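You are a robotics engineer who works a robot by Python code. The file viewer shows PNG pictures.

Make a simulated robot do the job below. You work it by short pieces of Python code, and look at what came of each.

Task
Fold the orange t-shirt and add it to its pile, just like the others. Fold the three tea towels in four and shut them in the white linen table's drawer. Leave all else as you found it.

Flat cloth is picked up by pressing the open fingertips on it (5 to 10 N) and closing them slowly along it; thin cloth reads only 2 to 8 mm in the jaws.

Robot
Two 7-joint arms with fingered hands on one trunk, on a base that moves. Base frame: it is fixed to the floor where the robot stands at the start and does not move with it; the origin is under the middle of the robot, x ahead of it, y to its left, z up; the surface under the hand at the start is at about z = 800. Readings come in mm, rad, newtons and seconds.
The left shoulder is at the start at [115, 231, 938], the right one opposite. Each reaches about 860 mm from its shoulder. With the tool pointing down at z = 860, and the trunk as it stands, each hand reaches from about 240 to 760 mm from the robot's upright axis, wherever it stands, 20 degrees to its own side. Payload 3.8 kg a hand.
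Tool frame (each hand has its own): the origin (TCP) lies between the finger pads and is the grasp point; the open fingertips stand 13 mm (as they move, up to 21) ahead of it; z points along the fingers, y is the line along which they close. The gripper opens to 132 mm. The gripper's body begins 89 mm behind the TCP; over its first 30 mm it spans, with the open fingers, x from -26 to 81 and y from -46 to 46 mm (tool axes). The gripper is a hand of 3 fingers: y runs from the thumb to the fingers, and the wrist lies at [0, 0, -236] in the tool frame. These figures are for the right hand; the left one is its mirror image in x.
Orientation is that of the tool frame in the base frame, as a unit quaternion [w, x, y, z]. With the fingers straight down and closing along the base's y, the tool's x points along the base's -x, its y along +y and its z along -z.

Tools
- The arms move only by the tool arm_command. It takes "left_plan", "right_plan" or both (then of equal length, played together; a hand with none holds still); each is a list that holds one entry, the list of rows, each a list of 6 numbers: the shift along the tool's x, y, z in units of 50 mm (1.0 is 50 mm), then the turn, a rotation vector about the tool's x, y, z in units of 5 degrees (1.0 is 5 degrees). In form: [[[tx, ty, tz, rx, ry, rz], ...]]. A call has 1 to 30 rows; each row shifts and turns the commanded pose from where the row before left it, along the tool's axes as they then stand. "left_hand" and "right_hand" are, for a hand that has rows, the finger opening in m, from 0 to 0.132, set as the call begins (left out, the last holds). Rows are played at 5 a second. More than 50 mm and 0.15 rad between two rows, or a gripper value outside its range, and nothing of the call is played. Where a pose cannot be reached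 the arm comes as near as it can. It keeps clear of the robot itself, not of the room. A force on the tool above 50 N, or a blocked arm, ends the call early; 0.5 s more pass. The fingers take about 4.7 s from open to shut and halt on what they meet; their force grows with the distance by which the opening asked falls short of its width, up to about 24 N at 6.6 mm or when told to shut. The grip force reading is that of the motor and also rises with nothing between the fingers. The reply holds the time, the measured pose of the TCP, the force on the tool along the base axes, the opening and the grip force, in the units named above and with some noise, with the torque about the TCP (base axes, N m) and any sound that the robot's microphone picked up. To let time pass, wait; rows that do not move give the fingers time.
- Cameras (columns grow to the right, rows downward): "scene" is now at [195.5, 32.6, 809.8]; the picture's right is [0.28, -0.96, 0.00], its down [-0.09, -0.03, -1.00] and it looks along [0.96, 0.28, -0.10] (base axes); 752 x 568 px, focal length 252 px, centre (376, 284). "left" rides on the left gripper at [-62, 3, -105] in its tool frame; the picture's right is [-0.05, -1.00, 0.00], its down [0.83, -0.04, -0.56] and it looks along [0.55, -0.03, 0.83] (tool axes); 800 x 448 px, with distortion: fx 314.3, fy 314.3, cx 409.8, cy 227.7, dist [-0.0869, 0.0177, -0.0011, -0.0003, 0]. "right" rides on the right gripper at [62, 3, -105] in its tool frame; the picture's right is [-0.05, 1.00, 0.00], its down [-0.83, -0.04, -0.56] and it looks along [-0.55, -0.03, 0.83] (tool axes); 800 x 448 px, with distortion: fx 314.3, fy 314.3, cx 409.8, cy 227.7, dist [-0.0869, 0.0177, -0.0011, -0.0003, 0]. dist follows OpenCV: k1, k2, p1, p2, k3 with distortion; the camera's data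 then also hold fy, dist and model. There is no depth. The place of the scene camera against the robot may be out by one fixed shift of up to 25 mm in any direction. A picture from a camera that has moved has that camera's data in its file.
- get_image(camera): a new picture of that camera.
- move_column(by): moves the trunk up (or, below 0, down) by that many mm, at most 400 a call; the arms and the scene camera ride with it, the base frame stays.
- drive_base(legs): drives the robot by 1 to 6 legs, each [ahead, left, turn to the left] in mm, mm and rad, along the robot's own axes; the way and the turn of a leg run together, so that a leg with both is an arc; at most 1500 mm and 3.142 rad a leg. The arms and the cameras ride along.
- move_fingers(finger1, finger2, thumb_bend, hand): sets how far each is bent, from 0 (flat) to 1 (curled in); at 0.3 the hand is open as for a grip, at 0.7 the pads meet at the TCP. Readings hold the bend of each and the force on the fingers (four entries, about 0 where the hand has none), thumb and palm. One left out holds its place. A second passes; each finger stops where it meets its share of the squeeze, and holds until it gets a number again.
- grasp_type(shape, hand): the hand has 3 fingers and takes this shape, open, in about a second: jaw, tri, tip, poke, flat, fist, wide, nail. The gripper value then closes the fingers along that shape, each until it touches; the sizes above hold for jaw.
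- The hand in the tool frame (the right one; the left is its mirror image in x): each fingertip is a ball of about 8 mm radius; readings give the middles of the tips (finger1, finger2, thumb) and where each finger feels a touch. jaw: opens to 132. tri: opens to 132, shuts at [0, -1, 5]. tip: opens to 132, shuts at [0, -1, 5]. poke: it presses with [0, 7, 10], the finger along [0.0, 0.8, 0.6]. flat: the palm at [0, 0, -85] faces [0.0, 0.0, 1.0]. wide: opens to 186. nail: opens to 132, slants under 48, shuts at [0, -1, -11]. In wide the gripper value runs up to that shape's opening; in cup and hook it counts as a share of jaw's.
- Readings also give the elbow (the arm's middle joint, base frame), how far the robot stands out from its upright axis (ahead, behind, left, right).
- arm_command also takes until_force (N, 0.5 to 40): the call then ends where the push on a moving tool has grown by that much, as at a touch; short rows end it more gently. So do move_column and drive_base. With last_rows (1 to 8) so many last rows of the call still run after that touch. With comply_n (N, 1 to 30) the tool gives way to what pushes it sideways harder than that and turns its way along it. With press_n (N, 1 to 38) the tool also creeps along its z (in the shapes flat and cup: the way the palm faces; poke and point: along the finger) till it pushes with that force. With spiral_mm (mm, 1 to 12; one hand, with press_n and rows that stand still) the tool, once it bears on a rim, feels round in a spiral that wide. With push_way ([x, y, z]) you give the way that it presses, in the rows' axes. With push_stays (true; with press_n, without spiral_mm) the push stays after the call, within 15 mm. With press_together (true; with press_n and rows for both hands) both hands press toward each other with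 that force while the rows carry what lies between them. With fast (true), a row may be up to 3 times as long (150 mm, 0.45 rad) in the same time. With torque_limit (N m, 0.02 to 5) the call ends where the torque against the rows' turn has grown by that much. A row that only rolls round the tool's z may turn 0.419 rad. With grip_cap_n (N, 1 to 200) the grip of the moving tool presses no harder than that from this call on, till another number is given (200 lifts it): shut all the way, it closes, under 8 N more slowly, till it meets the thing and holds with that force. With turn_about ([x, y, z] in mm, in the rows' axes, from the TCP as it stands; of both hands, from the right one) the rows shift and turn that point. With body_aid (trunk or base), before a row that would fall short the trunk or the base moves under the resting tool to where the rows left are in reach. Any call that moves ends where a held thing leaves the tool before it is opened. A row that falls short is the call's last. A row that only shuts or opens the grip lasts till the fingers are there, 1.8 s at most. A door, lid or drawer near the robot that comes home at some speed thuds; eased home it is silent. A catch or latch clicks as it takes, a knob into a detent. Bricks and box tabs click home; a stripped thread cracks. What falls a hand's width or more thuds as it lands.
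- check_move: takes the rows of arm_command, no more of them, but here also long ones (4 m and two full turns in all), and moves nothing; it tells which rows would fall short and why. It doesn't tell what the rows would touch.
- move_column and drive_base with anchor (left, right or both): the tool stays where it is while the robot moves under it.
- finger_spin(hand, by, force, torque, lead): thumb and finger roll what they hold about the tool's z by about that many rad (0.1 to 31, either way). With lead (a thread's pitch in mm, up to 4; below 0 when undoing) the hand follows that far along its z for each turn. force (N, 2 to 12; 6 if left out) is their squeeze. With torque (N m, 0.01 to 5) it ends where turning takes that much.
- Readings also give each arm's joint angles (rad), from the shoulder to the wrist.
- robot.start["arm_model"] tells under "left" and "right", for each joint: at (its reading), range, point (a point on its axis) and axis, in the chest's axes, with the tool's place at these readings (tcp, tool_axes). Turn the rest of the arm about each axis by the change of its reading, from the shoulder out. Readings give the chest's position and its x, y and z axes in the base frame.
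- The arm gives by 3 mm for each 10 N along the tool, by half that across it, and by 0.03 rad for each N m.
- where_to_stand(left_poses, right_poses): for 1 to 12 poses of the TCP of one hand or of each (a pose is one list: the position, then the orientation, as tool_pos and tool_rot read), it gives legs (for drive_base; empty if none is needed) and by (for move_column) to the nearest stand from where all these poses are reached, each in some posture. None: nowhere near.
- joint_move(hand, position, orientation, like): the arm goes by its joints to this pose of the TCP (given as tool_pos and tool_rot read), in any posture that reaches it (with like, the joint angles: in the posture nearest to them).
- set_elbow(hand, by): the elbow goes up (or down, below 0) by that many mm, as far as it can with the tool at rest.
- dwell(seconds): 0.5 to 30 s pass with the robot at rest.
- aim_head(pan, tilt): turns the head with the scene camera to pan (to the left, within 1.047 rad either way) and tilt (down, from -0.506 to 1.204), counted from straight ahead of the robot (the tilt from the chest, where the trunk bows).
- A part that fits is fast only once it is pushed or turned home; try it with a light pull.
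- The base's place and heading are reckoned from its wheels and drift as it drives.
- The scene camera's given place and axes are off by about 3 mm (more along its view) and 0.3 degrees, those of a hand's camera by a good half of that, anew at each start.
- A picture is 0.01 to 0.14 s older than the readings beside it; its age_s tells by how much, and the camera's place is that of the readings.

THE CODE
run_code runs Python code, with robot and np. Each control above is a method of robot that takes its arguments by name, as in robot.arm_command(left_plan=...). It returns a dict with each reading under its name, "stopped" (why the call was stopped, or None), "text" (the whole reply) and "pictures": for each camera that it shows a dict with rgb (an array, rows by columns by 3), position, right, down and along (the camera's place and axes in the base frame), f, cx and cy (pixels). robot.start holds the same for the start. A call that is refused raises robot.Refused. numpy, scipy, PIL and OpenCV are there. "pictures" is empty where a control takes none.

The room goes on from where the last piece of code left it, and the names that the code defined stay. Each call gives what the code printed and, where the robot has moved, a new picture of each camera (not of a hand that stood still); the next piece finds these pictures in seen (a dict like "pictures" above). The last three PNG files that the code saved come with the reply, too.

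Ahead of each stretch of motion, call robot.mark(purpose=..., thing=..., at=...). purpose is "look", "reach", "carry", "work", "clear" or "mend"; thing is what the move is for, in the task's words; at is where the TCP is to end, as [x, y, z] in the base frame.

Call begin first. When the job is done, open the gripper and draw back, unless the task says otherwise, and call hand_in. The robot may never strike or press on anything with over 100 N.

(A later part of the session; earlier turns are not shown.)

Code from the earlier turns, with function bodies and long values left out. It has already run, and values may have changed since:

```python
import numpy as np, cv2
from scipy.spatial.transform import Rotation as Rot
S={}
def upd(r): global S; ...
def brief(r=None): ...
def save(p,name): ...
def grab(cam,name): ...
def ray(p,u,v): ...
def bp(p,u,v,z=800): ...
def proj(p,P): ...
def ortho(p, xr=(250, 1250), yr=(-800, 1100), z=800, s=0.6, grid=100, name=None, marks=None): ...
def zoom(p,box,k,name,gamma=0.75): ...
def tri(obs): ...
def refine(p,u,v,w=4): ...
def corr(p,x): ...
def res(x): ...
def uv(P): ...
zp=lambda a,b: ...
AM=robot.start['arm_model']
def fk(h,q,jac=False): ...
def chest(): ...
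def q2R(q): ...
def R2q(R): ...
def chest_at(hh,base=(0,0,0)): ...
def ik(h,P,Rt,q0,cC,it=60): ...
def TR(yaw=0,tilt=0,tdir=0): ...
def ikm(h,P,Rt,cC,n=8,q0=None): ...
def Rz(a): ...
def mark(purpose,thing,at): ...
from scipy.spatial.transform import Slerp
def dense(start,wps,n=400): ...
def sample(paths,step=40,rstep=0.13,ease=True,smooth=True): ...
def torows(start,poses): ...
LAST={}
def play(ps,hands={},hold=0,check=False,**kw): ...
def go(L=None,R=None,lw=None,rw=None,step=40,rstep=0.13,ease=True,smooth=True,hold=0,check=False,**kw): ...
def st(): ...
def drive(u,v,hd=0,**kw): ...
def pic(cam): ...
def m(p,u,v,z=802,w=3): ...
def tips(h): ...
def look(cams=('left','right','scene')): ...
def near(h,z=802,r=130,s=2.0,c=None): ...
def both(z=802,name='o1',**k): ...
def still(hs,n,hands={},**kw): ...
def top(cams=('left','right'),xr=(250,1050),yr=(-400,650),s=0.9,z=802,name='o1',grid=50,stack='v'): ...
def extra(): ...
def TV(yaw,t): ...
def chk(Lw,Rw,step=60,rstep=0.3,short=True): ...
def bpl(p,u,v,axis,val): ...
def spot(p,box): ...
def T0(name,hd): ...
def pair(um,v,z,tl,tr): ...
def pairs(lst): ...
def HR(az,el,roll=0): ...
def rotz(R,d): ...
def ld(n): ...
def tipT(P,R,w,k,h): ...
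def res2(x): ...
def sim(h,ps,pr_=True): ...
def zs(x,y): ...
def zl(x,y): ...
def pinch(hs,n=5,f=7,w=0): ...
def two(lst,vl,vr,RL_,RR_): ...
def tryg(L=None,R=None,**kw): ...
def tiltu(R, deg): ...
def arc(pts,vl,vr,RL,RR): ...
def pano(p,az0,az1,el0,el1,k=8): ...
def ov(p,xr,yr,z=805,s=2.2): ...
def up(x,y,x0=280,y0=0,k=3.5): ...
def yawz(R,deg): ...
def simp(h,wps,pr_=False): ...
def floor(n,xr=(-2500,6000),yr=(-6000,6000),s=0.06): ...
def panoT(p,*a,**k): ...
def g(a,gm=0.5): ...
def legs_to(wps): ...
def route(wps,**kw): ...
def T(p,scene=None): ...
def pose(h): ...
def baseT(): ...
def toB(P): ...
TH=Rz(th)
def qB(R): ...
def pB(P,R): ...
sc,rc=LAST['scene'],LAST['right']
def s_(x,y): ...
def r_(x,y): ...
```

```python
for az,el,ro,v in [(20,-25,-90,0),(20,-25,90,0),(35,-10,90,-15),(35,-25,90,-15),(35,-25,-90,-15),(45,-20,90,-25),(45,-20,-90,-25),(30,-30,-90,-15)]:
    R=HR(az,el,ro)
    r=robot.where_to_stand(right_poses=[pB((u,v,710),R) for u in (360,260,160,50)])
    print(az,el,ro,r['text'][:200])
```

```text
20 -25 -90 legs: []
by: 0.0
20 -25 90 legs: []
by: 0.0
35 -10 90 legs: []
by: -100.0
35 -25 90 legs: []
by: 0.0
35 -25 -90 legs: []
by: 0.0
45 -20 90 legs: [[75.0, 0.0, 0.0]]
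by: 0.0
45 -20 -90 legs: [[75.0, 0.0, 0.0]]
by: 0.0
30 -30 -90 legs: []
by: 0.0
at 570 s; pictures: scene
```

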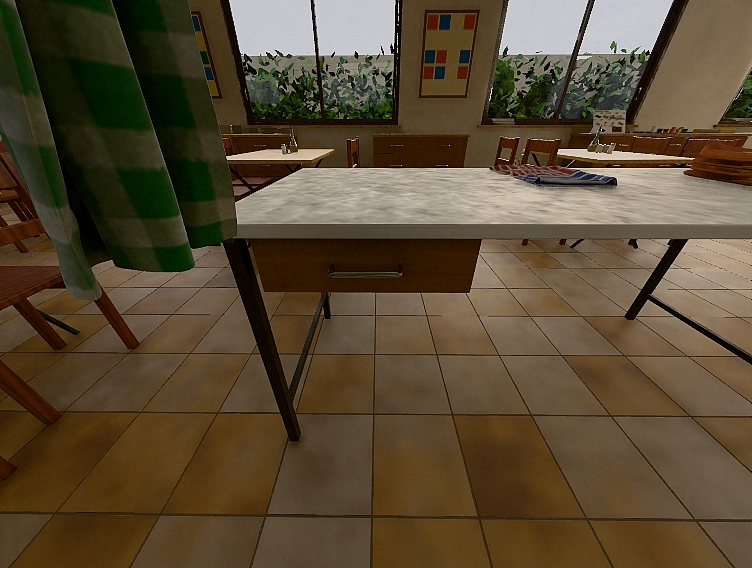

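```python
cC=chest(); q0=np.array(S['right_joint angles']); rng=np.random.default_rng(1); rg=np.array(AM['right']['range'])
def stroke(R,q,v,us=(290,360,300,240,180,120,50)):
    qs=[]
    for u in us:
        q,e=ik('right',toB((u,v,710)),TH@R,q,cC)
        if e>2: return None
        qs.append(q.copy())
    return np.array(qs)
for az,el,ro,v in [(15,-25,90,0),(20,-25,90,0),(25,-25,90,-5),(30,-25,90,-10),(35,-25,90,-15),(20,-25,-90,0),(30,-25,-90,-10)]:
    R=HR(az,el,ro); res=[]
    for k in range(40):
        qi=q0 if k==0 else np.clip(q0+rng.normal(0,0.9,7),rg[:,0],rg[:,1])
        qs=stroke(R,qi,v)
        if qs is None: continue
        mar=min((qs-rg[:,0]).min(),(rg[:,1]-qs).min())
        res.append((np.abs(qs[0]-q0).max(),mar,np.abs(np.diff(qs,axis=0)).max(),qs[0].round(2),qs[-1].round(2)))
    res.sort(key=lambda t:t[0]-2*min(t[1],0.25))
    print(az,el,ro,len(res))
    for t in res[:3]: print('   ',round(t[0],2),round(t[1],2),round(t[2],2),t[3],t[4])
```

```text
15 -25 90 2
    3.21 0.38 0.23 [ 0.59  0.17 -0.59  1.69 -0.46 -0.79 -2.39] [-0.06  0.19 -0.88  2.13 -1.   -0.78 -2.28]
    3.28 0.04 0.26 [ 1.71  0.49 -2.08  1.71 -0.11 -1.28 -0.85] [ 1.3   0.36 -2.07  2.14 -0.43 -1.97 -1.1 ]
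20 -25 90 2
    3.16 0.35 0.24 [ 0.65  0.3  -0.68  1.71 -0.36 -0.77 -2.33] [ 0.03  0.31 -0.93  2.16 -0.9  -0.81 -2.26]
    4.1 0.03 0.28 [ 1.14  0.63 -1.35  1.73  2.78  1.01  1.6 ] [ 0.53  0.55 -1.37  2.18  2.27  1.3   1.32]
25 -25 90 6
    2.86 0.3 0.24 [ 1.05  0.66 -1.24  1.74 -0.36 -0.86 -1.68] [ 0.65  0.65 -1.47  2.21 -0.82 -1.29 -1.74]
    3.17 0.05 0.24 [ 1.89  0.44 -2.37  1.73 -0.22 -1.17 -0.58] [ 1.63  0.21 -2.4   2.19 -0.24 -1.96 -0.73]
    3.21 0.03 0.24 [ 1.99  0.31 -2.54  1.72 -0.15 -1.2  -0.39] [ 1.69  0.14 -2.45  2.19 -0.16 -1.98 -0.62]
30 -25 90 28
    1.5 0.03 0.24 [ 0.44 -0.22 -0.03  1.71 -2.82  0.72 -0.62] [-0.38 -0.16 -0.45  2.2  -2.8   0.52 -0.79]
    1.52 0.03 0.24 [ 0.44 -0.17 -0.07  1.71 -2.83  0.71 -0.55] [-0.38 -0.17 -0.45  2.2  -2.78  0.52 -0.82]
    1.52 0.03 0.24 [ 0.44 -0.17 -0.07  1.71 -2.83  0.71 -0.55] [-0.38 -0.17 -0.45  2.2  -2.78  0.52 -0.82]
35 -25 90 30
    1.41 0.06 0.25 [ 0.48 -0.02 -0.14  1.71 -2.7   0.72 -0.52] [-0.28  0.01 -0.46  2.22 -2.8   0.55 -0.63]
    1.41 0.03 0.25 [ 0.49  0.06 -0.21  1.71 -2.72  0.68 -0.4 ] [-0.27  0.02 -0.46  2.22 -2.82  0.54 -0.61]
    1.46 0.03 0.25 [ 0.52  0.19 -0.33  1.71 -2.78  0.63 -0.19] [-0.27  0.02 -0.46  2.22 -2.82  0.54 -0.61]
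20 -25 -90 12
    2.68 0.36 0.24 [ 0.5   0.05 -0.41  1.7  -0.26 -0.67  0.34] [-0.26  0.02 -0.69  2.15 -0.66 -0.48  0.35]
    2.8 0.35 0.24 [ 0.69  0.36 -0.75  1.72 -0.37 -0.8   0.91] [ 0.11  0.37 -1.    2.17 -0.91 -0.9   0.97]
    2.8 0.35 0.24 [ 0.69  0.36 -0.75  1.71 -0.37 -0.8   0.91] [ 0.12  0.37 -1.    2.17 -0.92 -0.91  0.98]
30 -25 -90 13
    1.58 0.04 0.24 [ 0.44 -0.3   0.05  1.71 -2.8   0.75  2.4 ] [-0.41 -0.24 -0.42  2.2  -2.69  0.55  2.19]
    1.76 0.03 0.25 [ 0.44 -0.17 -0.07  1.72 -2.83  0.71  2.59] [-0.38 -0.17 -0.45  2.2  -2.78  0.52  2.32]
    1.76 0.03 0.24 [ 0.44 -0.17 -0.07  1.71 -2.83  0.71  2.59] [-0.38 -0.17 -0.45  2.2  -2.78  0.52  2.32]
at 570 s; pictures: none, as the robot has not moved
```

```python
def onplane(h,x,y,xt):
    p=LAST[h]; P,R=pose(h); d=R.T@ray(p,x/1.5,y/1.5)[0]; o=R.T@(p['position']-P); t=(xt-o[0])/d[0]; return (o+t*d).round(1)
print('R thumb',onplane('right',383,324,10),onplane('right',258,423,12),'finger',onplane('right',881,254,22),onplane('right',993,341,24),S['right_fingertips'])
print('L thumb',onplane('left',684,317,-10),onplane('left',820,393,-12),'finger',onplane('left',495,257,-22),onplane('left',373,328,-24),S['left_fingertips'])
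for az,el,ro,v in [(30,-20,90,-10),(35,-15,90,-15),(35,-20,90,-15),(40,-20,90,-20),(40,-25,90,-20)]:
    R=HR(az,el,ro); qs=stroke(R,[0.48,0.0,-0.14,1.71,-2.6,0.6,-0.5],v)
    print(az,el,None if qs is None else (qs[0].round(2),qs[1].round(2),qs[-1].round(2)))
    simp('right',[((230,-160,860),HR(0,-55,0)@np.eye(3)) if False else ((230,-150,860),Slerp([0,1],Rot.from_matrix([pose('right')[1],R]))(0.55).as_matrix()),(np.array((360,v,710))-70*R[:,2],R),((360,v,710),R),((50,v,710),R)])
```

```text
R thumb [ 10.  -52.9 -14.5] [ 12.  -60.3 -48.8] finger [ 22.   55.4 -15.4] [ 24.   54.8 -50.7] [[12.4, 48.7, 5.3], [-11.8, 47.9, 4.7], [0.1, -49.3, 3.6]]
L thumb [-10.  -14.7 -16.2] [-12.  -34.9 -43.1] finger [-22.   25.4 -16.2] [-24.   36.6 -47.4] [[-11.6, 10.7, 5.8], [11.9, 9.8, 4.4], [-0.3, -3.5, 2.8]]
30 -20 (array([ 0.43, -0.08, -0.15,  1.68, -2.76,  0.55, -0.52]), array([ 0.65, -0.03, -0.09,  1.44, -2.68,  0.5 , -0.52]), array([-0.32, -0.01, -0.5 ,  2.15, -2.82,  0.34, -0.64]))
  maxerr 3.8 qmin [-0.32 -0.12 -1.03  1.44 -2.83  0.34 -0.67] qmax [ 1.86  1.33 -0.05  2.37 -1.36  1.97  1.01] end [-0.32 -0.02 -0.49  2.15 -2.8   0.34 -0.67]
35 -15 (array([ 0.45,  0.1 , -0.24,  1.63, -2.46,  0.41, -0.63]), array([ 0.67,  0.16, -0.25,  1.38, -2.32,  0.34, -0.65]), array([-0.23,  0.16, -0.51,  2.11, -2.57,  0.22, -0.74]))
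  maxerr 0.3 qmin [-0.2   0.2  -0.98  1.39 -2.83  0.19 -0.44] qmax [ 1.86  1.35 -0.43  2.38 -1.36  1.96  0.93] end [-0.2   0.22 -0.55  2.11 -2.83  0.19 -0.44]
35 -20 (array([ 0.46,  0.04, -0.19,  1.67, -2.59,  0.57, -0.56]), array([ 0.67,  0.09, -0.16,  1.42, -2.49,  0.51, -0.58]), array([-0.26,  0.09, -0.48,  2.17, -2.7 ,  0.39, -0.66]))
  maxerr 0.3 qmin [-0.23  0.12 -0.99  1.43 -2.83  0.34 -0.5 ] qmax [ 1.86  1.34 -0.39  2.36 -1.36  1.96  0.93] end [-0.23  0.14 -0.51  2.17 -2.83  0.36 -0.5 ]
40 -20 (array([ 0.5 ,  0.16, -0.23,  1.66, -2.42,  0.57, -0.61]), array([ 0.71,  0.2 , -0.23,  1.39, -2.28,  0.51, -0.67]), array([-0.2 ,  0.19, -0.46,  2.18, -2.59,  0.42, -0.68]))
  maxerr 0.2 qmin [-0.14  0.3  -0.96  1.41 -2.83  0.22 -0.36] qmax [ 1.86  1.35 -0.5   2.36 -1.36  1.96  0.83] end [-0.14  0.31 -0.54  2.18 -2.83  0.36 -0.36]
40 -25 (array([ 0.51,  0.11, -0.19,  1.69, -2.54,  0.72, -0.54]), array([ 0.72,  0.15, -0.16,  1.43, -2.43,  0.66, -0.6 ]), array([-0.21,  0.13, -0.44,  2.23, -2.71,  0.58, -0.61]))
  maxerr 0.3 qmin [-0.16  0.22 -0.98  1.44 -2.83  0.32 -0.42] qmax [ 1.86  1.34 -0.46  2.34 -1.36  1.96  0.81] end [-0.16  0.22 -0.5   2.23 -2.83  0.54 -0.42]
at 570 s; pictures: none, as the robot has not moved
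```

```python
RH=HR(35,-20,90); rc0=LAST['right']
G=np.array((360.,0,710)); pre=G-70*RH[:,2]
Rm=Slerp([0,1],Rot.from_matrix([pose('right')[1],RH]))(0.6).as_matrix()
w=[((215,-135,850),Rm),(pre,RH)]
simp('right',w+[(G,RH),((50,0,710),RH)])
r=go(R=w+[(G,RH),((50,0,710),RH)],check=True)
```

```text
maxerr 0.3 qmin [-0.24  0.05 -1.01  1.41 -2.83  0.35 -0.55] qmax [ 1.86  1.34 -0.37  2.43 -1.35  1.96  0.97] end [-0.24  0.08 -0.52  2.15 -2.83  0.37 -0.55]
37 rows; every row is in reach
right fingertips at the last pose, as now bent (base frame): [[1199.0, -334.0, 663.0], [1214.0, -352.0, 663.0], [1182.0, -364.0, 754.0]]
at 570 s; pictures: scene
```

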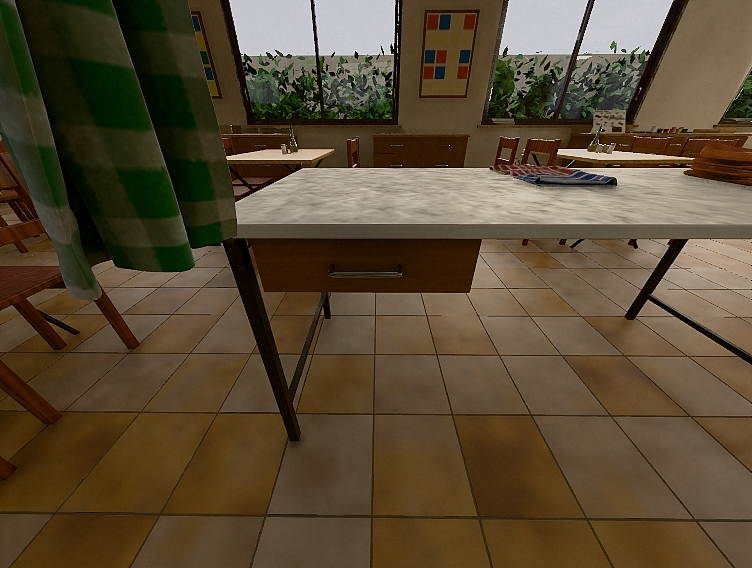

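```python
mark('reach','drawer handle',G)
r=tryg(R=w,rw=42); st()
```

```text
12 rows; every row is in reach
right fingertips at the last pose, as now bent (base frame): [[1177.0, -298.0, 687.0], [1193.0, -316.0, 687.0], [1160.0, -328.0, 779.0]]
t 572.5 base [-2.75285e+02 -3.40100e+00 -1.00000e-03] h 189.0 stopped None sound None
  left [ 122.8  186.7 1077. ] yaw 0 z [-0.  0. -1.] F [-0.6  0.7  0.2] w 0.0 gf 23.9 q [ 1.86  1.2  -0.73  2.02 -1.16  2.01 -0.2 ] elb z 1176.9
  right [305.7 -38.1 733.4] yaw 125 z [ 0.77  0.54 -0.34] F [-0.4  0.5  0. ] w 41.8 gf 0.1 q [ 0.6   0.42 -0.48  1.72 -2.83  0.47  0.14] elb z 807.2
at 573 s; pictures: scene, right
```

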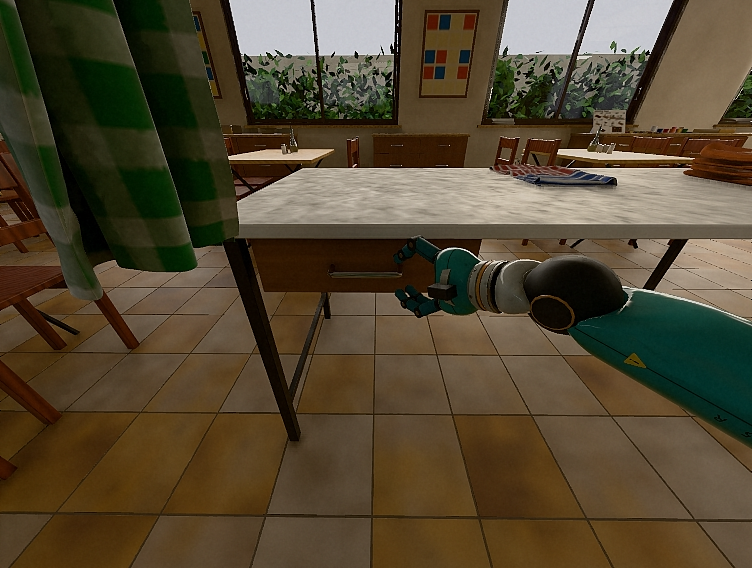

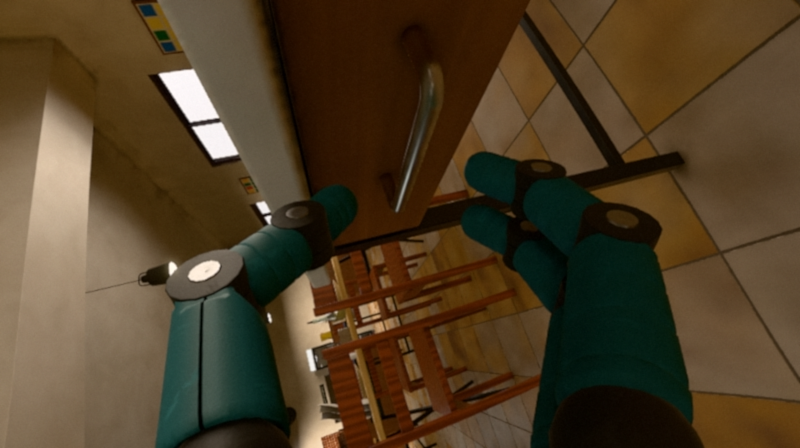

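```python
look(('right',)); rc1=LAST['right']
zoom(rc1,(330,0,490,230),4.5,'a1',0.55)
mR,e=tri([(rc0,130+385/7,120+222/7),(rc1,413,38)]); print(mR.round(1),e)
mL,e=tri([(rc0,130+200/7,120+750/7),(rc1,386,180)]); print(mL.round(1),e)
# bar line: intersect planes from both views
def plane(p,a,b):
    n=np.cross(ray(p,*a)[0],ray(p,*b)[0]); n/=np.linalg.norm(n); return n,n@p['position']
n0,d0=plane(rc0,(130+497/7-.4,120+385/7-.4),(130+362/7-.4,120+740/7-.4))
n1,d1=plane(rc1,(429,100),(404,186))
for v in (-30,0,60):
    A=np.array([n0,n1,[0,1,0]]); print(np.linalg.solve(A,[d0,d1,v]).round(1))
print(n0.round(2),n1.round(2))
```

```text
[400.8 -37.8 699.6] [array([-0.3, -1.2]), array([0.1, 3.7])]
[400.6 103.3 701.2] [array([-0.7, -0.7]), array([0.5, 1.5])]
[364.3 -30.  702.7]
[364.3   0.  703.1]
[364.2  60.  703.8]
[ 0.89 -0.    0.46] [ 0.53 -0.01  0.85]
at 573 s; pictures: a1.png
```

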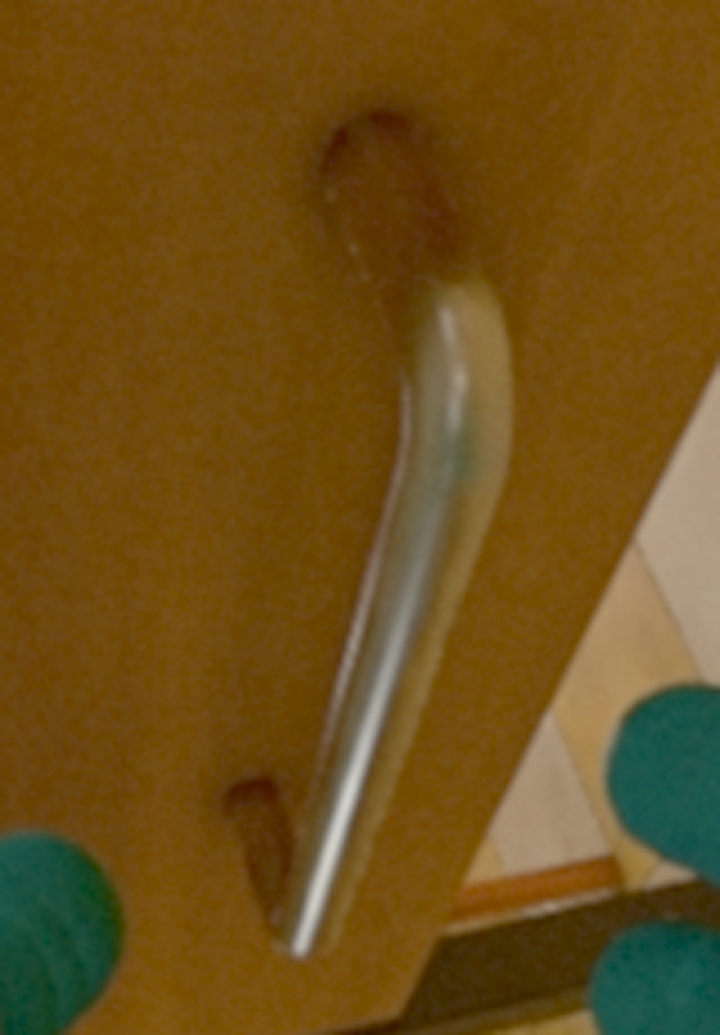

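```python
G=np.array((368.,10,701.5))
r=go(R=[(G,RH),((50,10,701.5),RH)],check=True)
mark('reach','drawer handle',G)
if 'fall short' not in r['text']:
    go(R=[(G,RH)],step=22); st()
    if not S.get('stopped') and np.linalg.norm(S['right_ft_force'])<5:
        still(['right'],2,{'right':0}); st(); print(S['right_fingertips'],tips('right').round(1)); print(LAST['r']['text'][:1500])
```

```text
19 rows; every row is in reach
right fingertips at the last pose, as now bent (base frame): [[1431.0, -327.0, 672.0], [1447.0, -345.0, 672.0], [1424.0, -348.0, 728.0]]
t 574.4 base [-2.75285e+02 -3.40100e+00 -1.00000e-03] h 189.0 stopped None sound None
  left [ 122.7  186.6 1077.2] yaw 0 z [-0.  0. -1.] F [-0.4  0.6  0.1] w 0.0 gf 24.0 q [ 1.86  1.2  -0.73  2.02 -1.16  2.01 -0.2 ] elb z 1176.9
  right [368.7  10.3 702.3] yaw 125 z [ 0.77  0.54 -0.34] F [0.2 0.2 0.3] w 41.8 gf 0.0 q [ 0.76  0.2  -0.39  1.33 -2.66  0.36 -0.2 ] elb z 807.9
t 576.8 base [-2.75285e+02 -3.40100e+00 -1.00000e-03] h 189.0 stopped None sound None
  left [ 123.2  186.7 1077.2] yaw 0 z [-0.  0. -1.] F [-0.5  0.7  0.2] w 0.0 gf 23.6 q [ 1.87  1.2  -0.73  2.02 -1.16  2.01 -0.2 ] elb z 1176.9
  right [369.9  10.2 700. ] yaw 126 z [ 0.77  0.54 -0.34] F [2.9 0.7 0.1] w 0.0 gf 23.6 q [ 0.77  0.2  -0.39  1.32 -2.66  0.36 -0.2 ] elb z 807.9
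[[11.7, 1.8, 2.0], [-12.7, 5.4, 3.4], [-0.5, -0.8, 0.4]] [[377.7   1.3 697.7]
 [363.8  21.3 693.7]
 [370.2  11.  700.6]]
time_s: 576.8
left_tool_pos: [1379.0, -521.6, 1077.2]
left_tool_rot: [0.001, 0.999, 0.046, 0.001]
left_ft_force: [0.6, -0.6, 0.2]
left_mean force: [0.55, -0.66, 0.15]
left_wrist_torque: [0.1, 0.1, 0.0]
left_gripper_width: 0.0
left_finger_force: 23.6
left_shape: jaw
left_bend: [0.68, 0.69, 0.7]
left_finger forces: [0.0, 0.1, 0.0, 0.0, 0.0, 0.0]
left_fingertips: [[-11.6, 10.7, 5.8], [11.9, 9.8, 4.4], [-0.3, -3.5, 2.8]]
left_joint angles: [1.866, 1.201, -0.733, 2.018, -1.162, 2.009, -0.197]
left_elbow: [1480.9, -767.1, 1176.9]
right_tool_pos: [1117.2, -368.3, 700.0]
right_tool_rot: [-0.244, 0.344, 0.743, -0.519]
right_ft_force: [-2.8, -1.0, 0.1]
right_mean force: [-1.06, -0.6, 0.05]
right_wrist_torque: [0.07, 0.04, -0.07]
right_gripper_width: 0.0
right_finger_force: 23.6
right_shape: jaw
right_bend: [0.73, 0.72, 0.75]
right_finger forces: [0.0, 8.4, 0.1, 0.1, 0.0, 0.0]
right_fingertips: [[11.7, 1.8, 2.0], [-12.7, 5.4, 3.4], [-0.5, -0.8, 0.4]]
right_touch: [-, [-10.1, 4.8, -0.8], -]
right_joint angles: [0.766, 0.199, -0.389, 1.325, -2.66, 0.36, -0.202]
right_elbow: [1532.9, -56.9, 807.9]
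right joints allow a turn about the tool's z of: [1.745, -3.142]
trunk travel left (down, up): [-407.0, 75.0]
robot x, y, heading: [1758.5, -295.9, -3.051]
stands out: [670.0, 280.0, 510.0, 340.0]
chest position: [1728.5, -302.7, 1108.1]
chest axes: [[-0.9174, -0.0838, -0.3892], [0.091, -0.9959, -0.0001], [-0.3875, -0.0355, 0.9212]]
head pan, tilt: [0.002, 0.55]
stops so far: 1
at 577 s; pictures: scene, right
```

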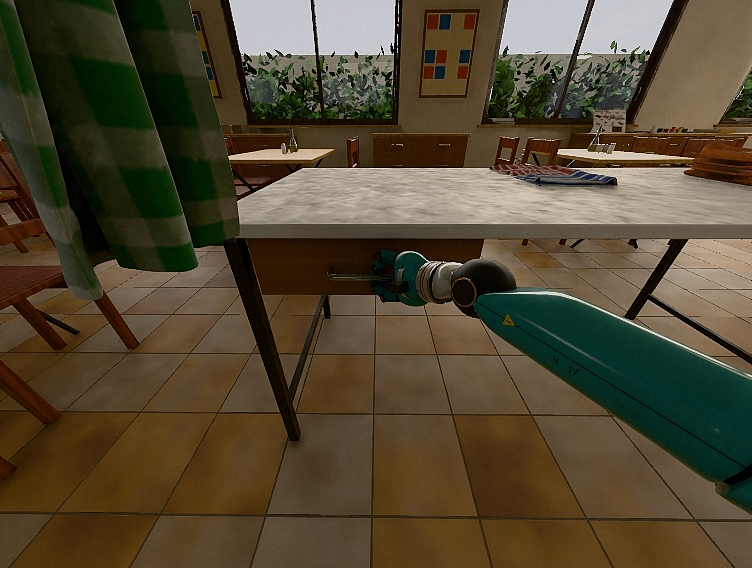

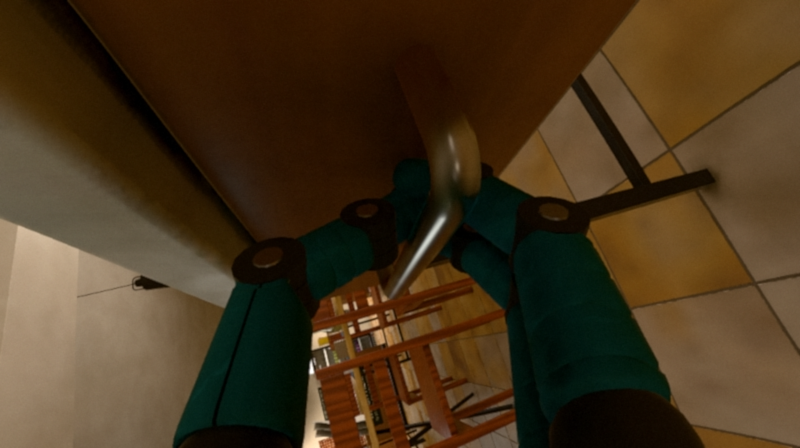

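```python
P,R=pose('right')
mark('work','drawer',(50,10,700))
go(R=[((150,10,700.5),R)],step=20); st()
if not S.get('stopped') and np.linalg.norm(S['right_ft_force'])<15:
    go(R=[((45,10,700.5),R)],step=10,until_force=10); st()
print(S['right_fingertips'],S.get('right_touch'),S['right_finger forces'])
```

```text
t 579.9 base [-2.75285e+02 -3.40100e+00 -1.00000e-03] h 189.0 stopped None sound None
  left [ 123.2  186.8 1077. ] yaw 0 z [-0.  0. -1.] F [-0.4  0.7  0.1] w 0.0 gf 24.3 q [ 1.86  1.2  -0.73  2.02 -1.16  2.01 -0.2 ] elb z 1178.0
  right [150.3   8.9 700.8] yaw 126 z [ 0.77  0.54 -0.34] F [3.1 1.5 0. ] w 0.0 gf 24.1 q [ 0.03 -0.07 -0.34  1.97 -2.7   0.52 -0.67] elb z 790.9
STOPPED stopped in row 10 (right hand): the force on the tool changed by as much as was asked; the commanded pose now lies on the row's line, as far along as the tool got
  off right [32.6 -0.4  0. ] 0.008
t 583.9 base [-2.75384e+02 -3.39200e+00 -1.00000e-03] h 189.0 stopped stopped in row 10 (right hand): the force on the tool changed by as much as was asked; the commanded pose now lies on the row's line, as far along as the tool got sound None
  left [ 123.6  186.6 1076.9] yaw 0 z [-0.  0. -1.] F [-0.6  0.8  0.4] w 0.0 gf 24.1 q [ 1.86  1.2  -0.73  2.02 -1.16  2.01 -0.2 ] elb z 1177.1
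  right [ 77.6   9.6 700.5] yaw 126 z [ 0.78  0.53 -0.34] F [5.3 1.4 0.2] w 0.0 gf 24.4 q [-0.2  -0.05 -0.45  2.07 -2.67  0.42 -0.79] elb z 820.1
[[11.4, 3.1, 3.5], [-11.4, 5.3, 3.9], [0.5, -0.1, 0.2]] [None, [-10.9, 4.8, -1.5], None] [0.1, 11.4, 0.0, 0.0, 0.1, 0.0]
at 584 s; pictures: scene, right
```

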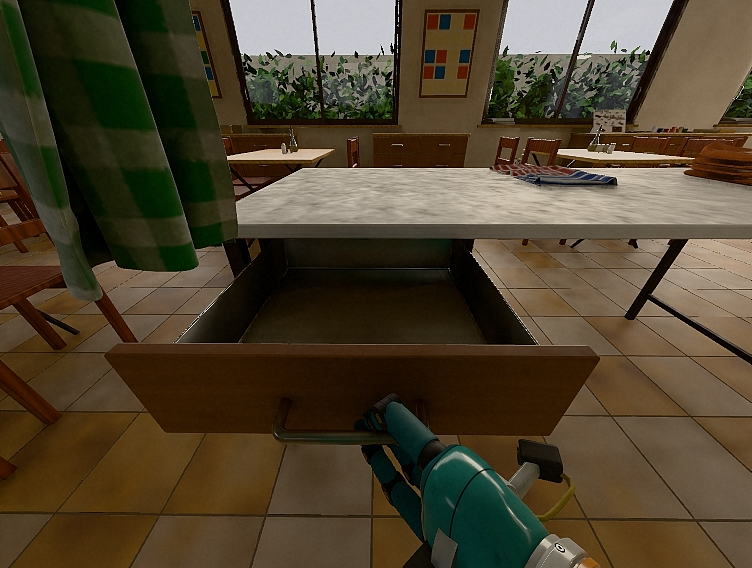

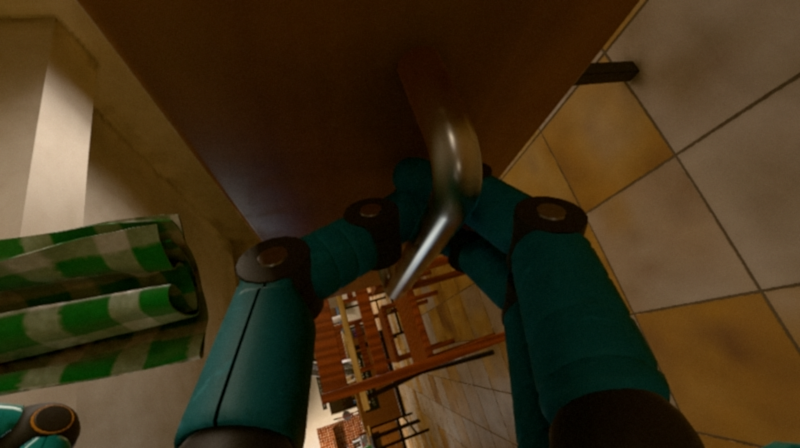

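```python
look(); sc=LAST['scene']
zoom(sc,(90,200,620,460),2.4,'a1',0.5)
zoom(LAST['left'],(0,0,800,448),1.5,'a2',0.7)
print(sc['position'])
```

```text
[-62.10793664  -7.09699813 946.23386179]
at 585 s; pictures: a1.png, a2.png
```

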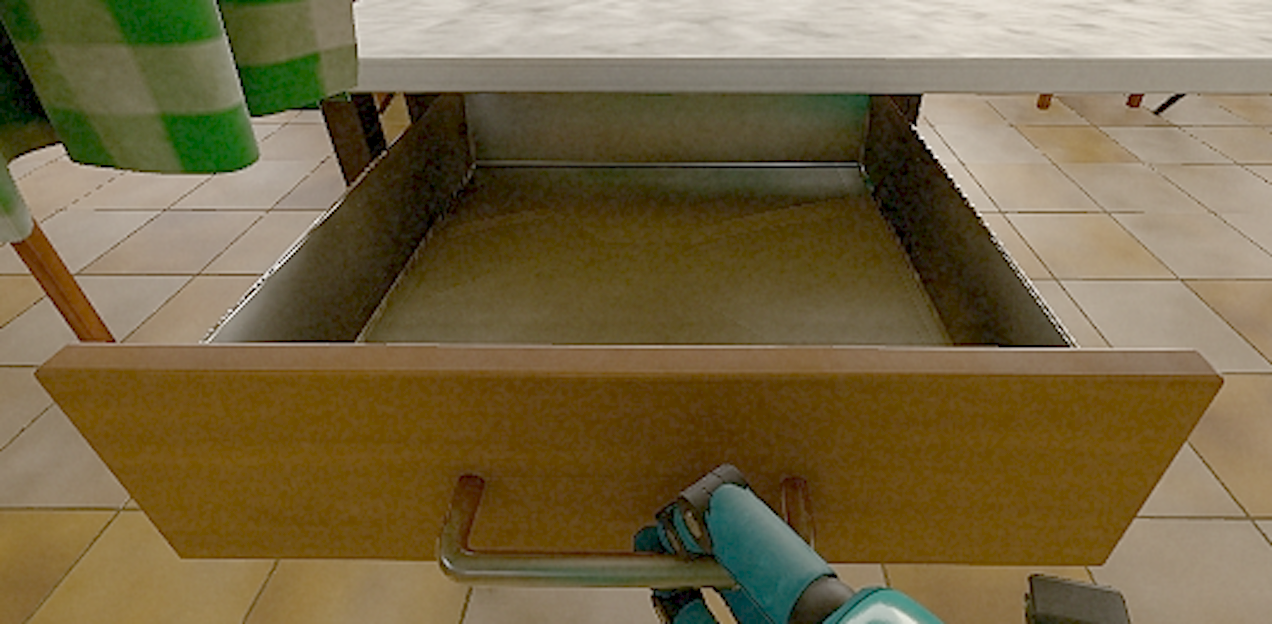

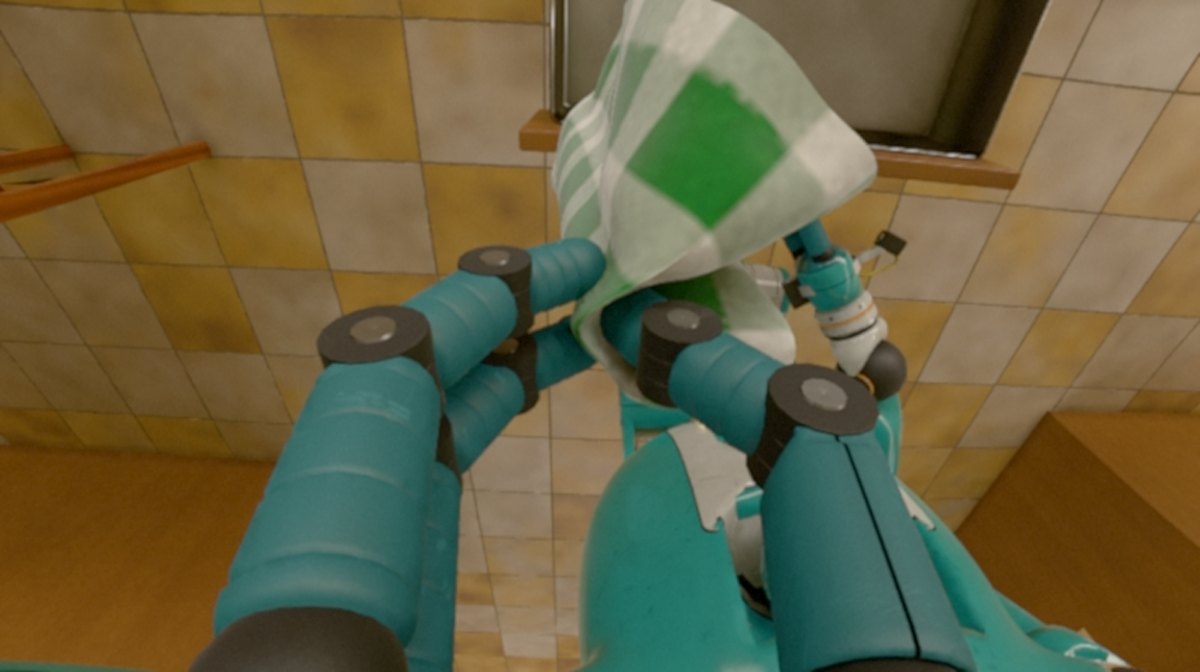

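```python
from scipy.optimize import least_squares
lc=LAST['left']
def s2(x,y): return (90+(x+.5)/2.4-.5,200+(y+.5)/2.4-.5)
def l2(x,y): return ((x+.5)/1.5-.5,(y+.5)/1.5-.5)
def shifted(p,d): q=dict(p); q['position']=p['position']+d; return q
mo=np.array([-299,0,0])
obs=[(mR,(399.1,265.6)),(mL,(332.1,265.6)),(mR+mo,s2(795,484)),(mL+mo,s2(471,483))]
def res(d):
    q=shifted(sc,d); o=[]
    for X,uv in obs: o+=list(np.array(proj(q,X))-uv)
    o.append((bp(q,376,223.7,800)[0]-368)*0.3)
    for a,b in [((35,371),(520,150)),((1222,378),(1014,190))]:
        X,e=tri([(q,*s2(*a)),(lc,*l2(*b))]); o+=list(np.ravel(e))
    return np.array(o,float)
f=least_squares(res,[0,15,0],diff_step=None,x_scale=10,method='lm') 
from scipy.optimize import minimize
f=minimize(lambda d:(res(d)**2).sum(),[0,15,0],method='Nelder-Mead',options=dict(initial_simplex=[[0,15,0],[8,15,0],[0,23,0],[0,15,8]]))
DS=f.x; print(DS.round(1),res(DS).round(1)); q=shifted(sc,DS)
for n,a,b in [('front top outer L',(35,371),(520,150)),('front top outer R',(1222,378),(1014,190)),('front top inner R',(1196,350),(1019,171))]:
    print(n,tri([(q,*s2(*a)),(lc,*l2(*b))]))
for z in (640,650,660):
    print(z,'floor back L',bp(q,*s2(474,166),z).round(0),'back R',bp(q,*s2(861,166),z).round(0),'L side',bp(q,*s2(360,340),z).round(0),'R side',bp(q,*s2(950,343),z).round(0),'| leftcam floor front R',bp(lc,*l2(930,135),z).round(0),bp(lc,*l2(975,0),z).round(0))
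for z in (740,750,760): print(z,'rim L',bp(q,*s2(205,341),z).round(0),bp(q,*s2(385,152),z).round(0),'rim R',bp(q,*s2(1074,346),z).round(0),bp(q,*s2(912,126),z).round(0),'lc',bp(lc,*l2(980,155),z).round(0),bp(lc,*l2(552,100),z).round(0))
```

```text
[ 3.8 18.1 -2.4] [ 1.8  0.8  0.2 -0.2  2.  -1.1  2.8 -2.3  0.4 -5.   1.2  1.6 -1.9 -3.5
  1.1  2.   0.8]
front top outer L (array([100.12439248, 263.84347737, 766.45968947]), [array([-5. ,  1.2]), array([ 1.6, -1.9])])
front top outer R (array([  96.1342634 , -181.20557295,  771.21085437]), [array([-3.5,  1.1]), array([2. , 0.8])])
front top inner R (array([ 111.97322395, -182.214196  ,  768.29828528]), [array([-5.4,  1.7]), array([3.4, 1.4])])
640 floor back L [497. 237. 640.] back R [ 500. -168.  640.] L side [245. 239. 640.] R side [ 245. -169.  640.] | leftcam floor front R [ 119. -164.  640.] [ 247. -161.  640.]
650 floor back L [478. 230. 650.] back R [ 482. -162.  650.] L side [235. 232. 650.] R side [ 235. -163.  650.] | leftcam floor front R [ 120. -157.  650.] [ 246. -154.  650.]
660 floor back L [460. 222. 660.] back R [ 464. -156.  660.] L side [225. 224. 660.] R side [ 226. -157.  660.] | leftcam floor front R [ 121. -151.  660.] [ 244. -148.  660.]
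740 rim L [144. 236. 740.] [335. 234. 740.] rim R [ 144. -166.  740.] [ 384. -166.  740.] lc [ 119. -155.  740.] [135. 242. 740.]
750 rim L [134. 225. 750.] [315. 223. 750.] rim R [ 134. -158.  750.] [ 362. -157.  750.] lc [ 120. -147.  750.] [136. 241. 750.]
760 rim L [124. 214. 760.] [296. 212. 760.] rim R [ 124. -149.  760.] [ 340. -148.  760.] lc [ 122. -139.  760.] [137. 239. 760.]
at 585 s; pictures: none, as the robot has not moved
```

```python
rc=LAST['right']
zoom(rc,(0,180,260,448),3.5,'a1',0.6); zoom(sc,(0,0,300,320),3,'a2',0.6);
print(rc['position'].round(0),pose('left')[0])
```

```text
[ 31. -98. 733.] [ 123.61440169  186.5957026  1076.9       ]
at 585 s; pictures: a1.png, a2.png
```

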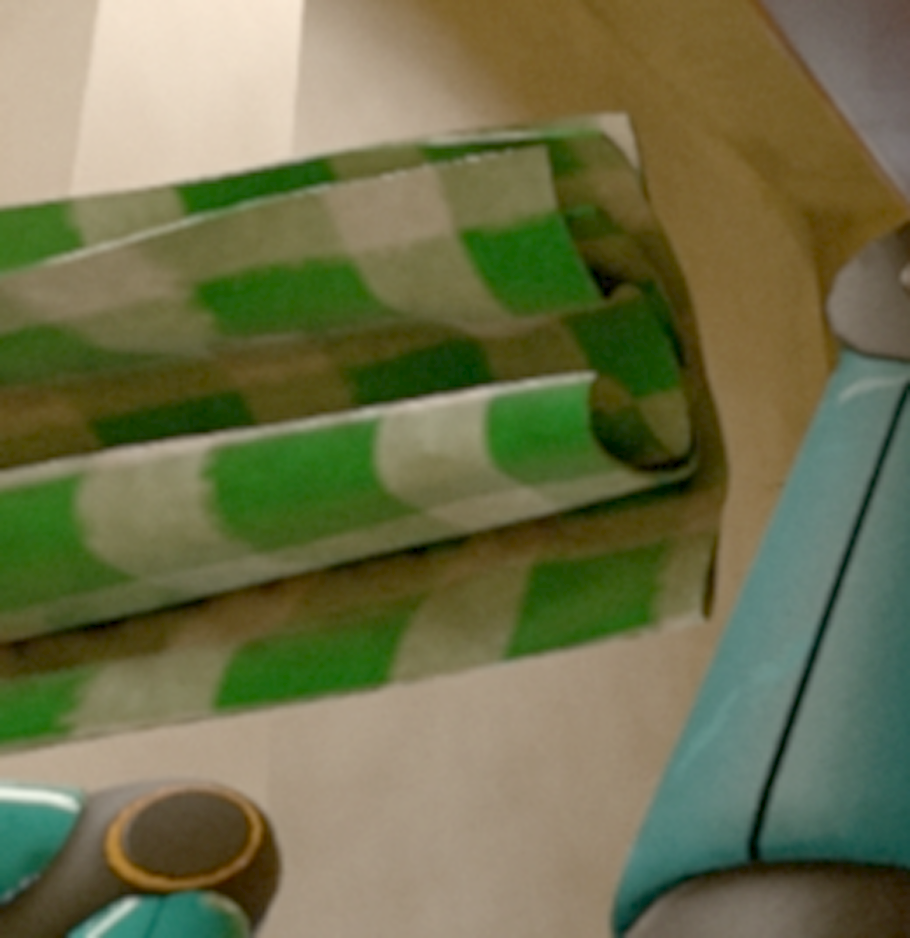

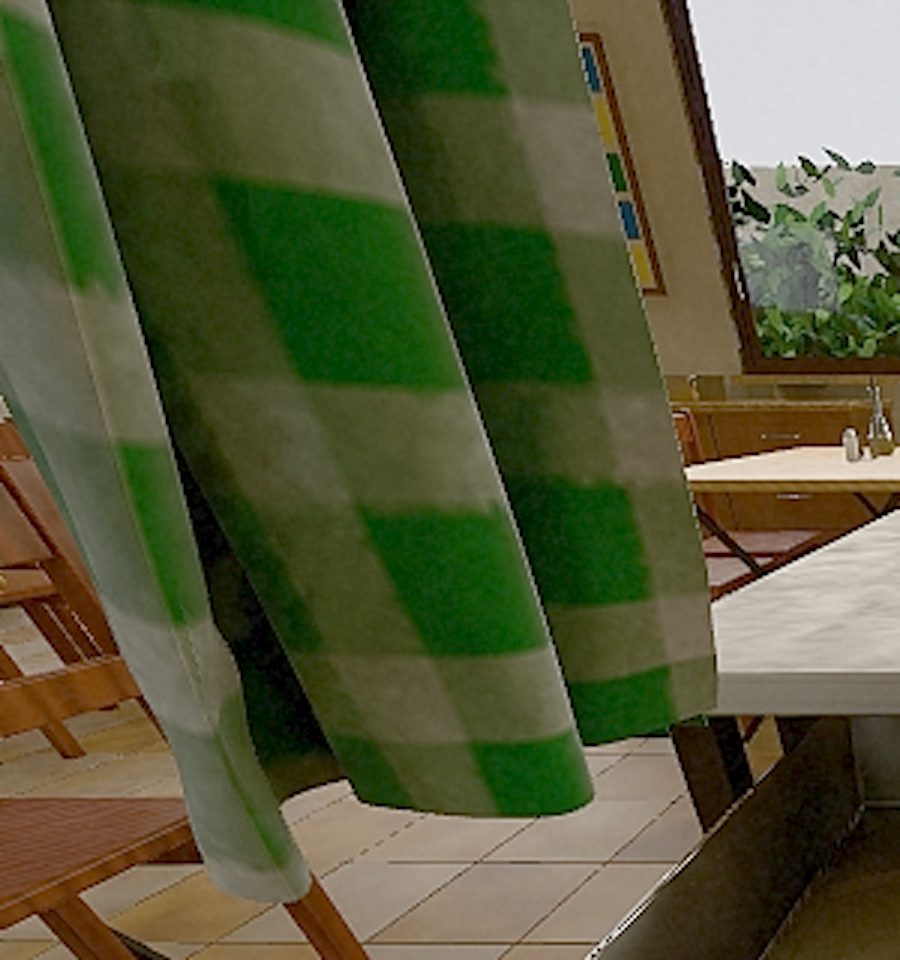

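```python
PL=pose('left')[0]
for n,a,b in [('A',(548,148),(716,712)),('tube',(600,440),(590,800)),('outer -u corner',(708,618),(305,890))]:
    X,e=tri([(rc,a[0]/3.5,180+a[1]/3.5),(q,b[0]/3,b[1]/3)]); print(n,(X-PL).round(0),e)
def laypath(u,v0,zf,sg=1,yaw=0,lean=0,tl=(0,0,3,8,14,20,24),dv=(-12,0,45,98,155,212,250),dz=(250,227,208,175,125,70,32)):
    return [((u,v0+sg*a,zf+b),tiltu(TR(yaw,t,-90*sg),lean) if lean else TR(yaw,t,-90*sg)) for a,b,t in zip(dv,dz,tl)]
lp=laypath(243,-112,645)
w=[((225,-40,1020),TR(0))]+lp
simp('left',w); r=go(L=w,check=True)
```

```text
A [  47.  -45. -222.] [array([3.1, 2.2]), array([ 2., -2.])]
tube [ -16.  -39. -224.] [array([-2.1, -1.5]), array([-1.6,  1.9])]
outer -u corner [ -53.    0. -226.] [array([-1.3, -1.2]), array([-1.7,  2. ])]
  maxerr 0.1 qmin [ 1.23  0.23 -1.21  1.04 -1.73  1.02 -0.87] qmax [ 2.07  1.15 -0.82  1.97 -1.18  1.98 -0.18] end [ 1.23  0.94 -1.1   1.5  -1.62  1.02 -0.87]
20 rows; every row is in reach
left fingertips at the last pose, as now bent (base frame): [[1245.0, -493.0, 668.0], [1268.0, -490.0, 669.0], [1255.0, -480.0, 676.0]]
at 585 s; pictures: scene
```

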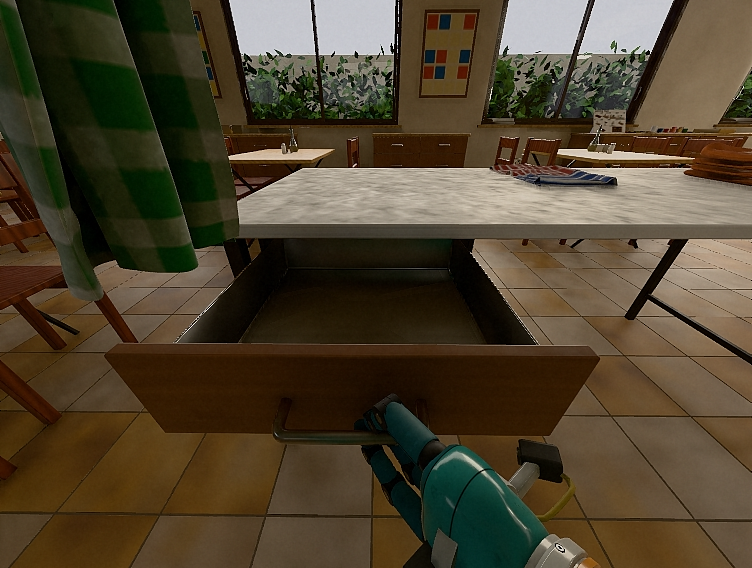

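```python
mark('carry','green tea towel',(243,142,678))
r=tryg(L=[((215,20,1045),TR(0)),((241,-85,985),TR(0)),((243,-112,900),TR(0))],step=[40,32,25]); st()
look(); zoom(LAST['scene'],(190,100,620,400),2.6,'a1',0.55);
```

```text
14 rows; every row is in reach
left fingertips at the last pose, as now bent (base frame): [[1222.0, -247.0, 895.0], [1246.0, -244.0, 895.0], [1232.0, -232.0, 897.0]]
t 588.8 base [-2.75285e+02 -3.40100e+00 -1.00000e-03] h 189.0 stopped None sound None
  left [ 242.7 -111.4  899.3] yaw -0 z [ 0.  0. -1.] F [-0.5  0.7  0.3] w 0.0 gf 24.1 q [ 2.07  0.3  -1.37  1.09 -1.47  1.54 -0.34] elb z 1143.1
  right [ 77.5   9.7 700.7] yaw 126 z [ 0.77  0.54 -0.34] F [5.3 0.9 0.1] w 0.0 gf 24.2 q [-0.2  -0.04 -0.44  2.07 -2.67  0.43 -0.78] elb z 820.1
at 590 s; pictures: scene, left, a1.png
```

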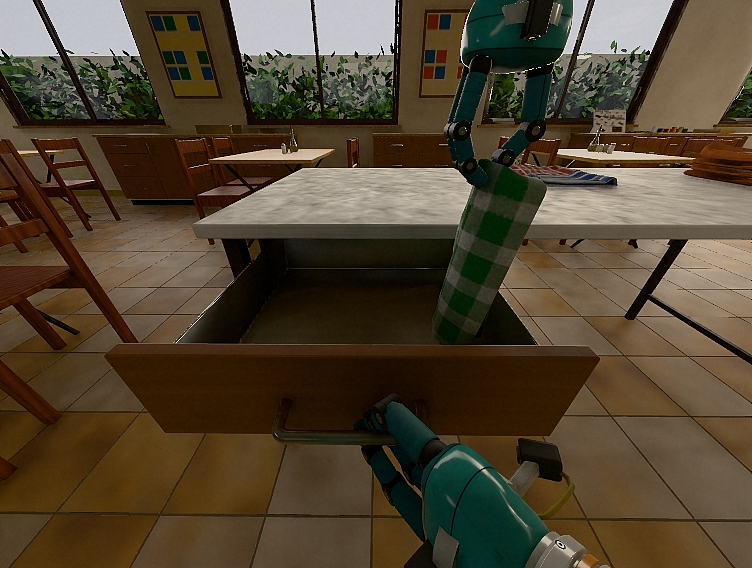

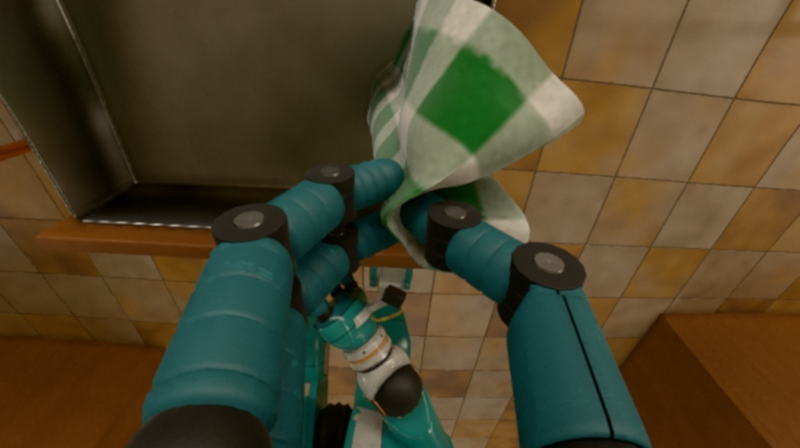

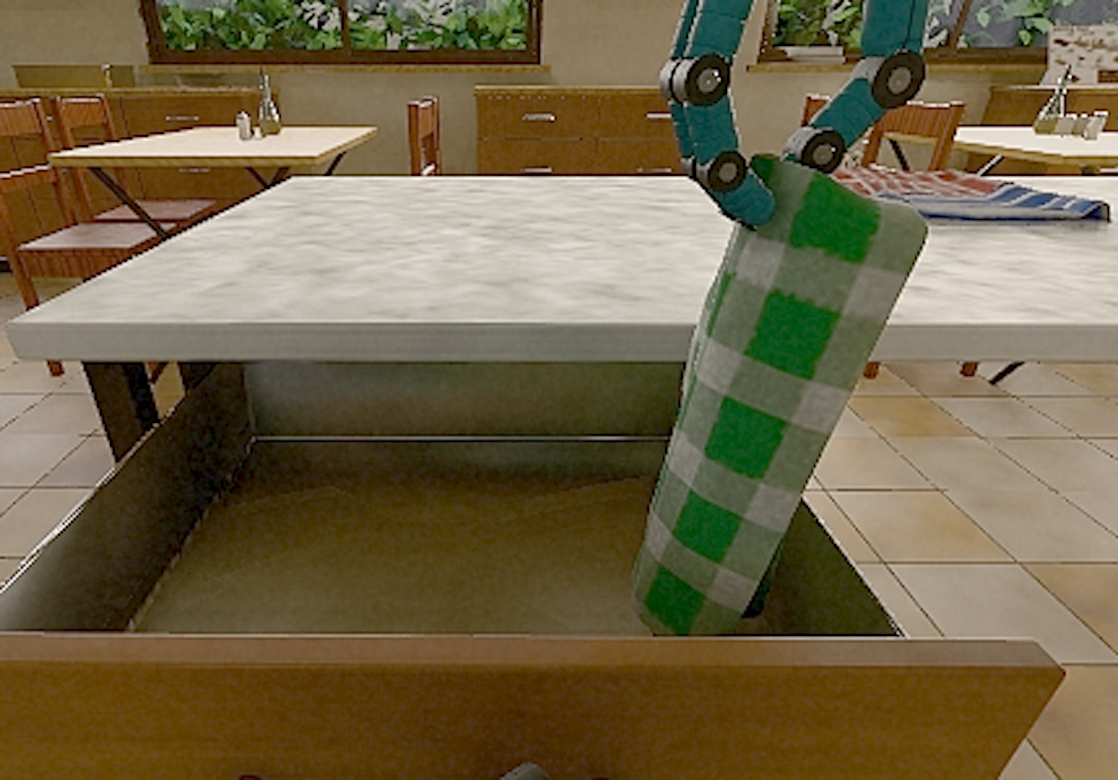

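```python
lc2=LAST['left']; zoom(lc2,(0,0,260,260),4,'a1',0.6)
nA,dA=plane(lc2,(70,8),(133,175)); nB,dB=plane(q,s2(474,166),s2(360,340))
for u in (150,300): print('floor left edge',np.linalg.solve(np.array([nA,nB,[1,0,0]]),[dA,dB,u]).round(1))
nA,dA=plane(lc2,(2,104),(74,215)); nB,dB=plane(lc,l2(552,5),l2(552,105))
for u in (130,200): print('left rim',np.linalg.solve(np.array([nA,nB,[1,0,0]]),[dA,dB,u]).round(1))
nA,dA=plane(lc2,(140,181),(290,187)); nB,dB=plane(lc,l2(865,130),l2(928,135))
print('floor front edge',np.linalg.solve(np.array([nA,nB,[0,1,0]]),[dA,dB,0]).round(1))
```

```text
floor left edge [150.  199.8 693.1]
floor left edge [300.  226.7 656. ]
left rim [130.  241.5 742.4]
left rim [200.  240.9 743.8]
floor front edge [114.7   0.  635.9]
at 590 s; pictures: a1.png
```

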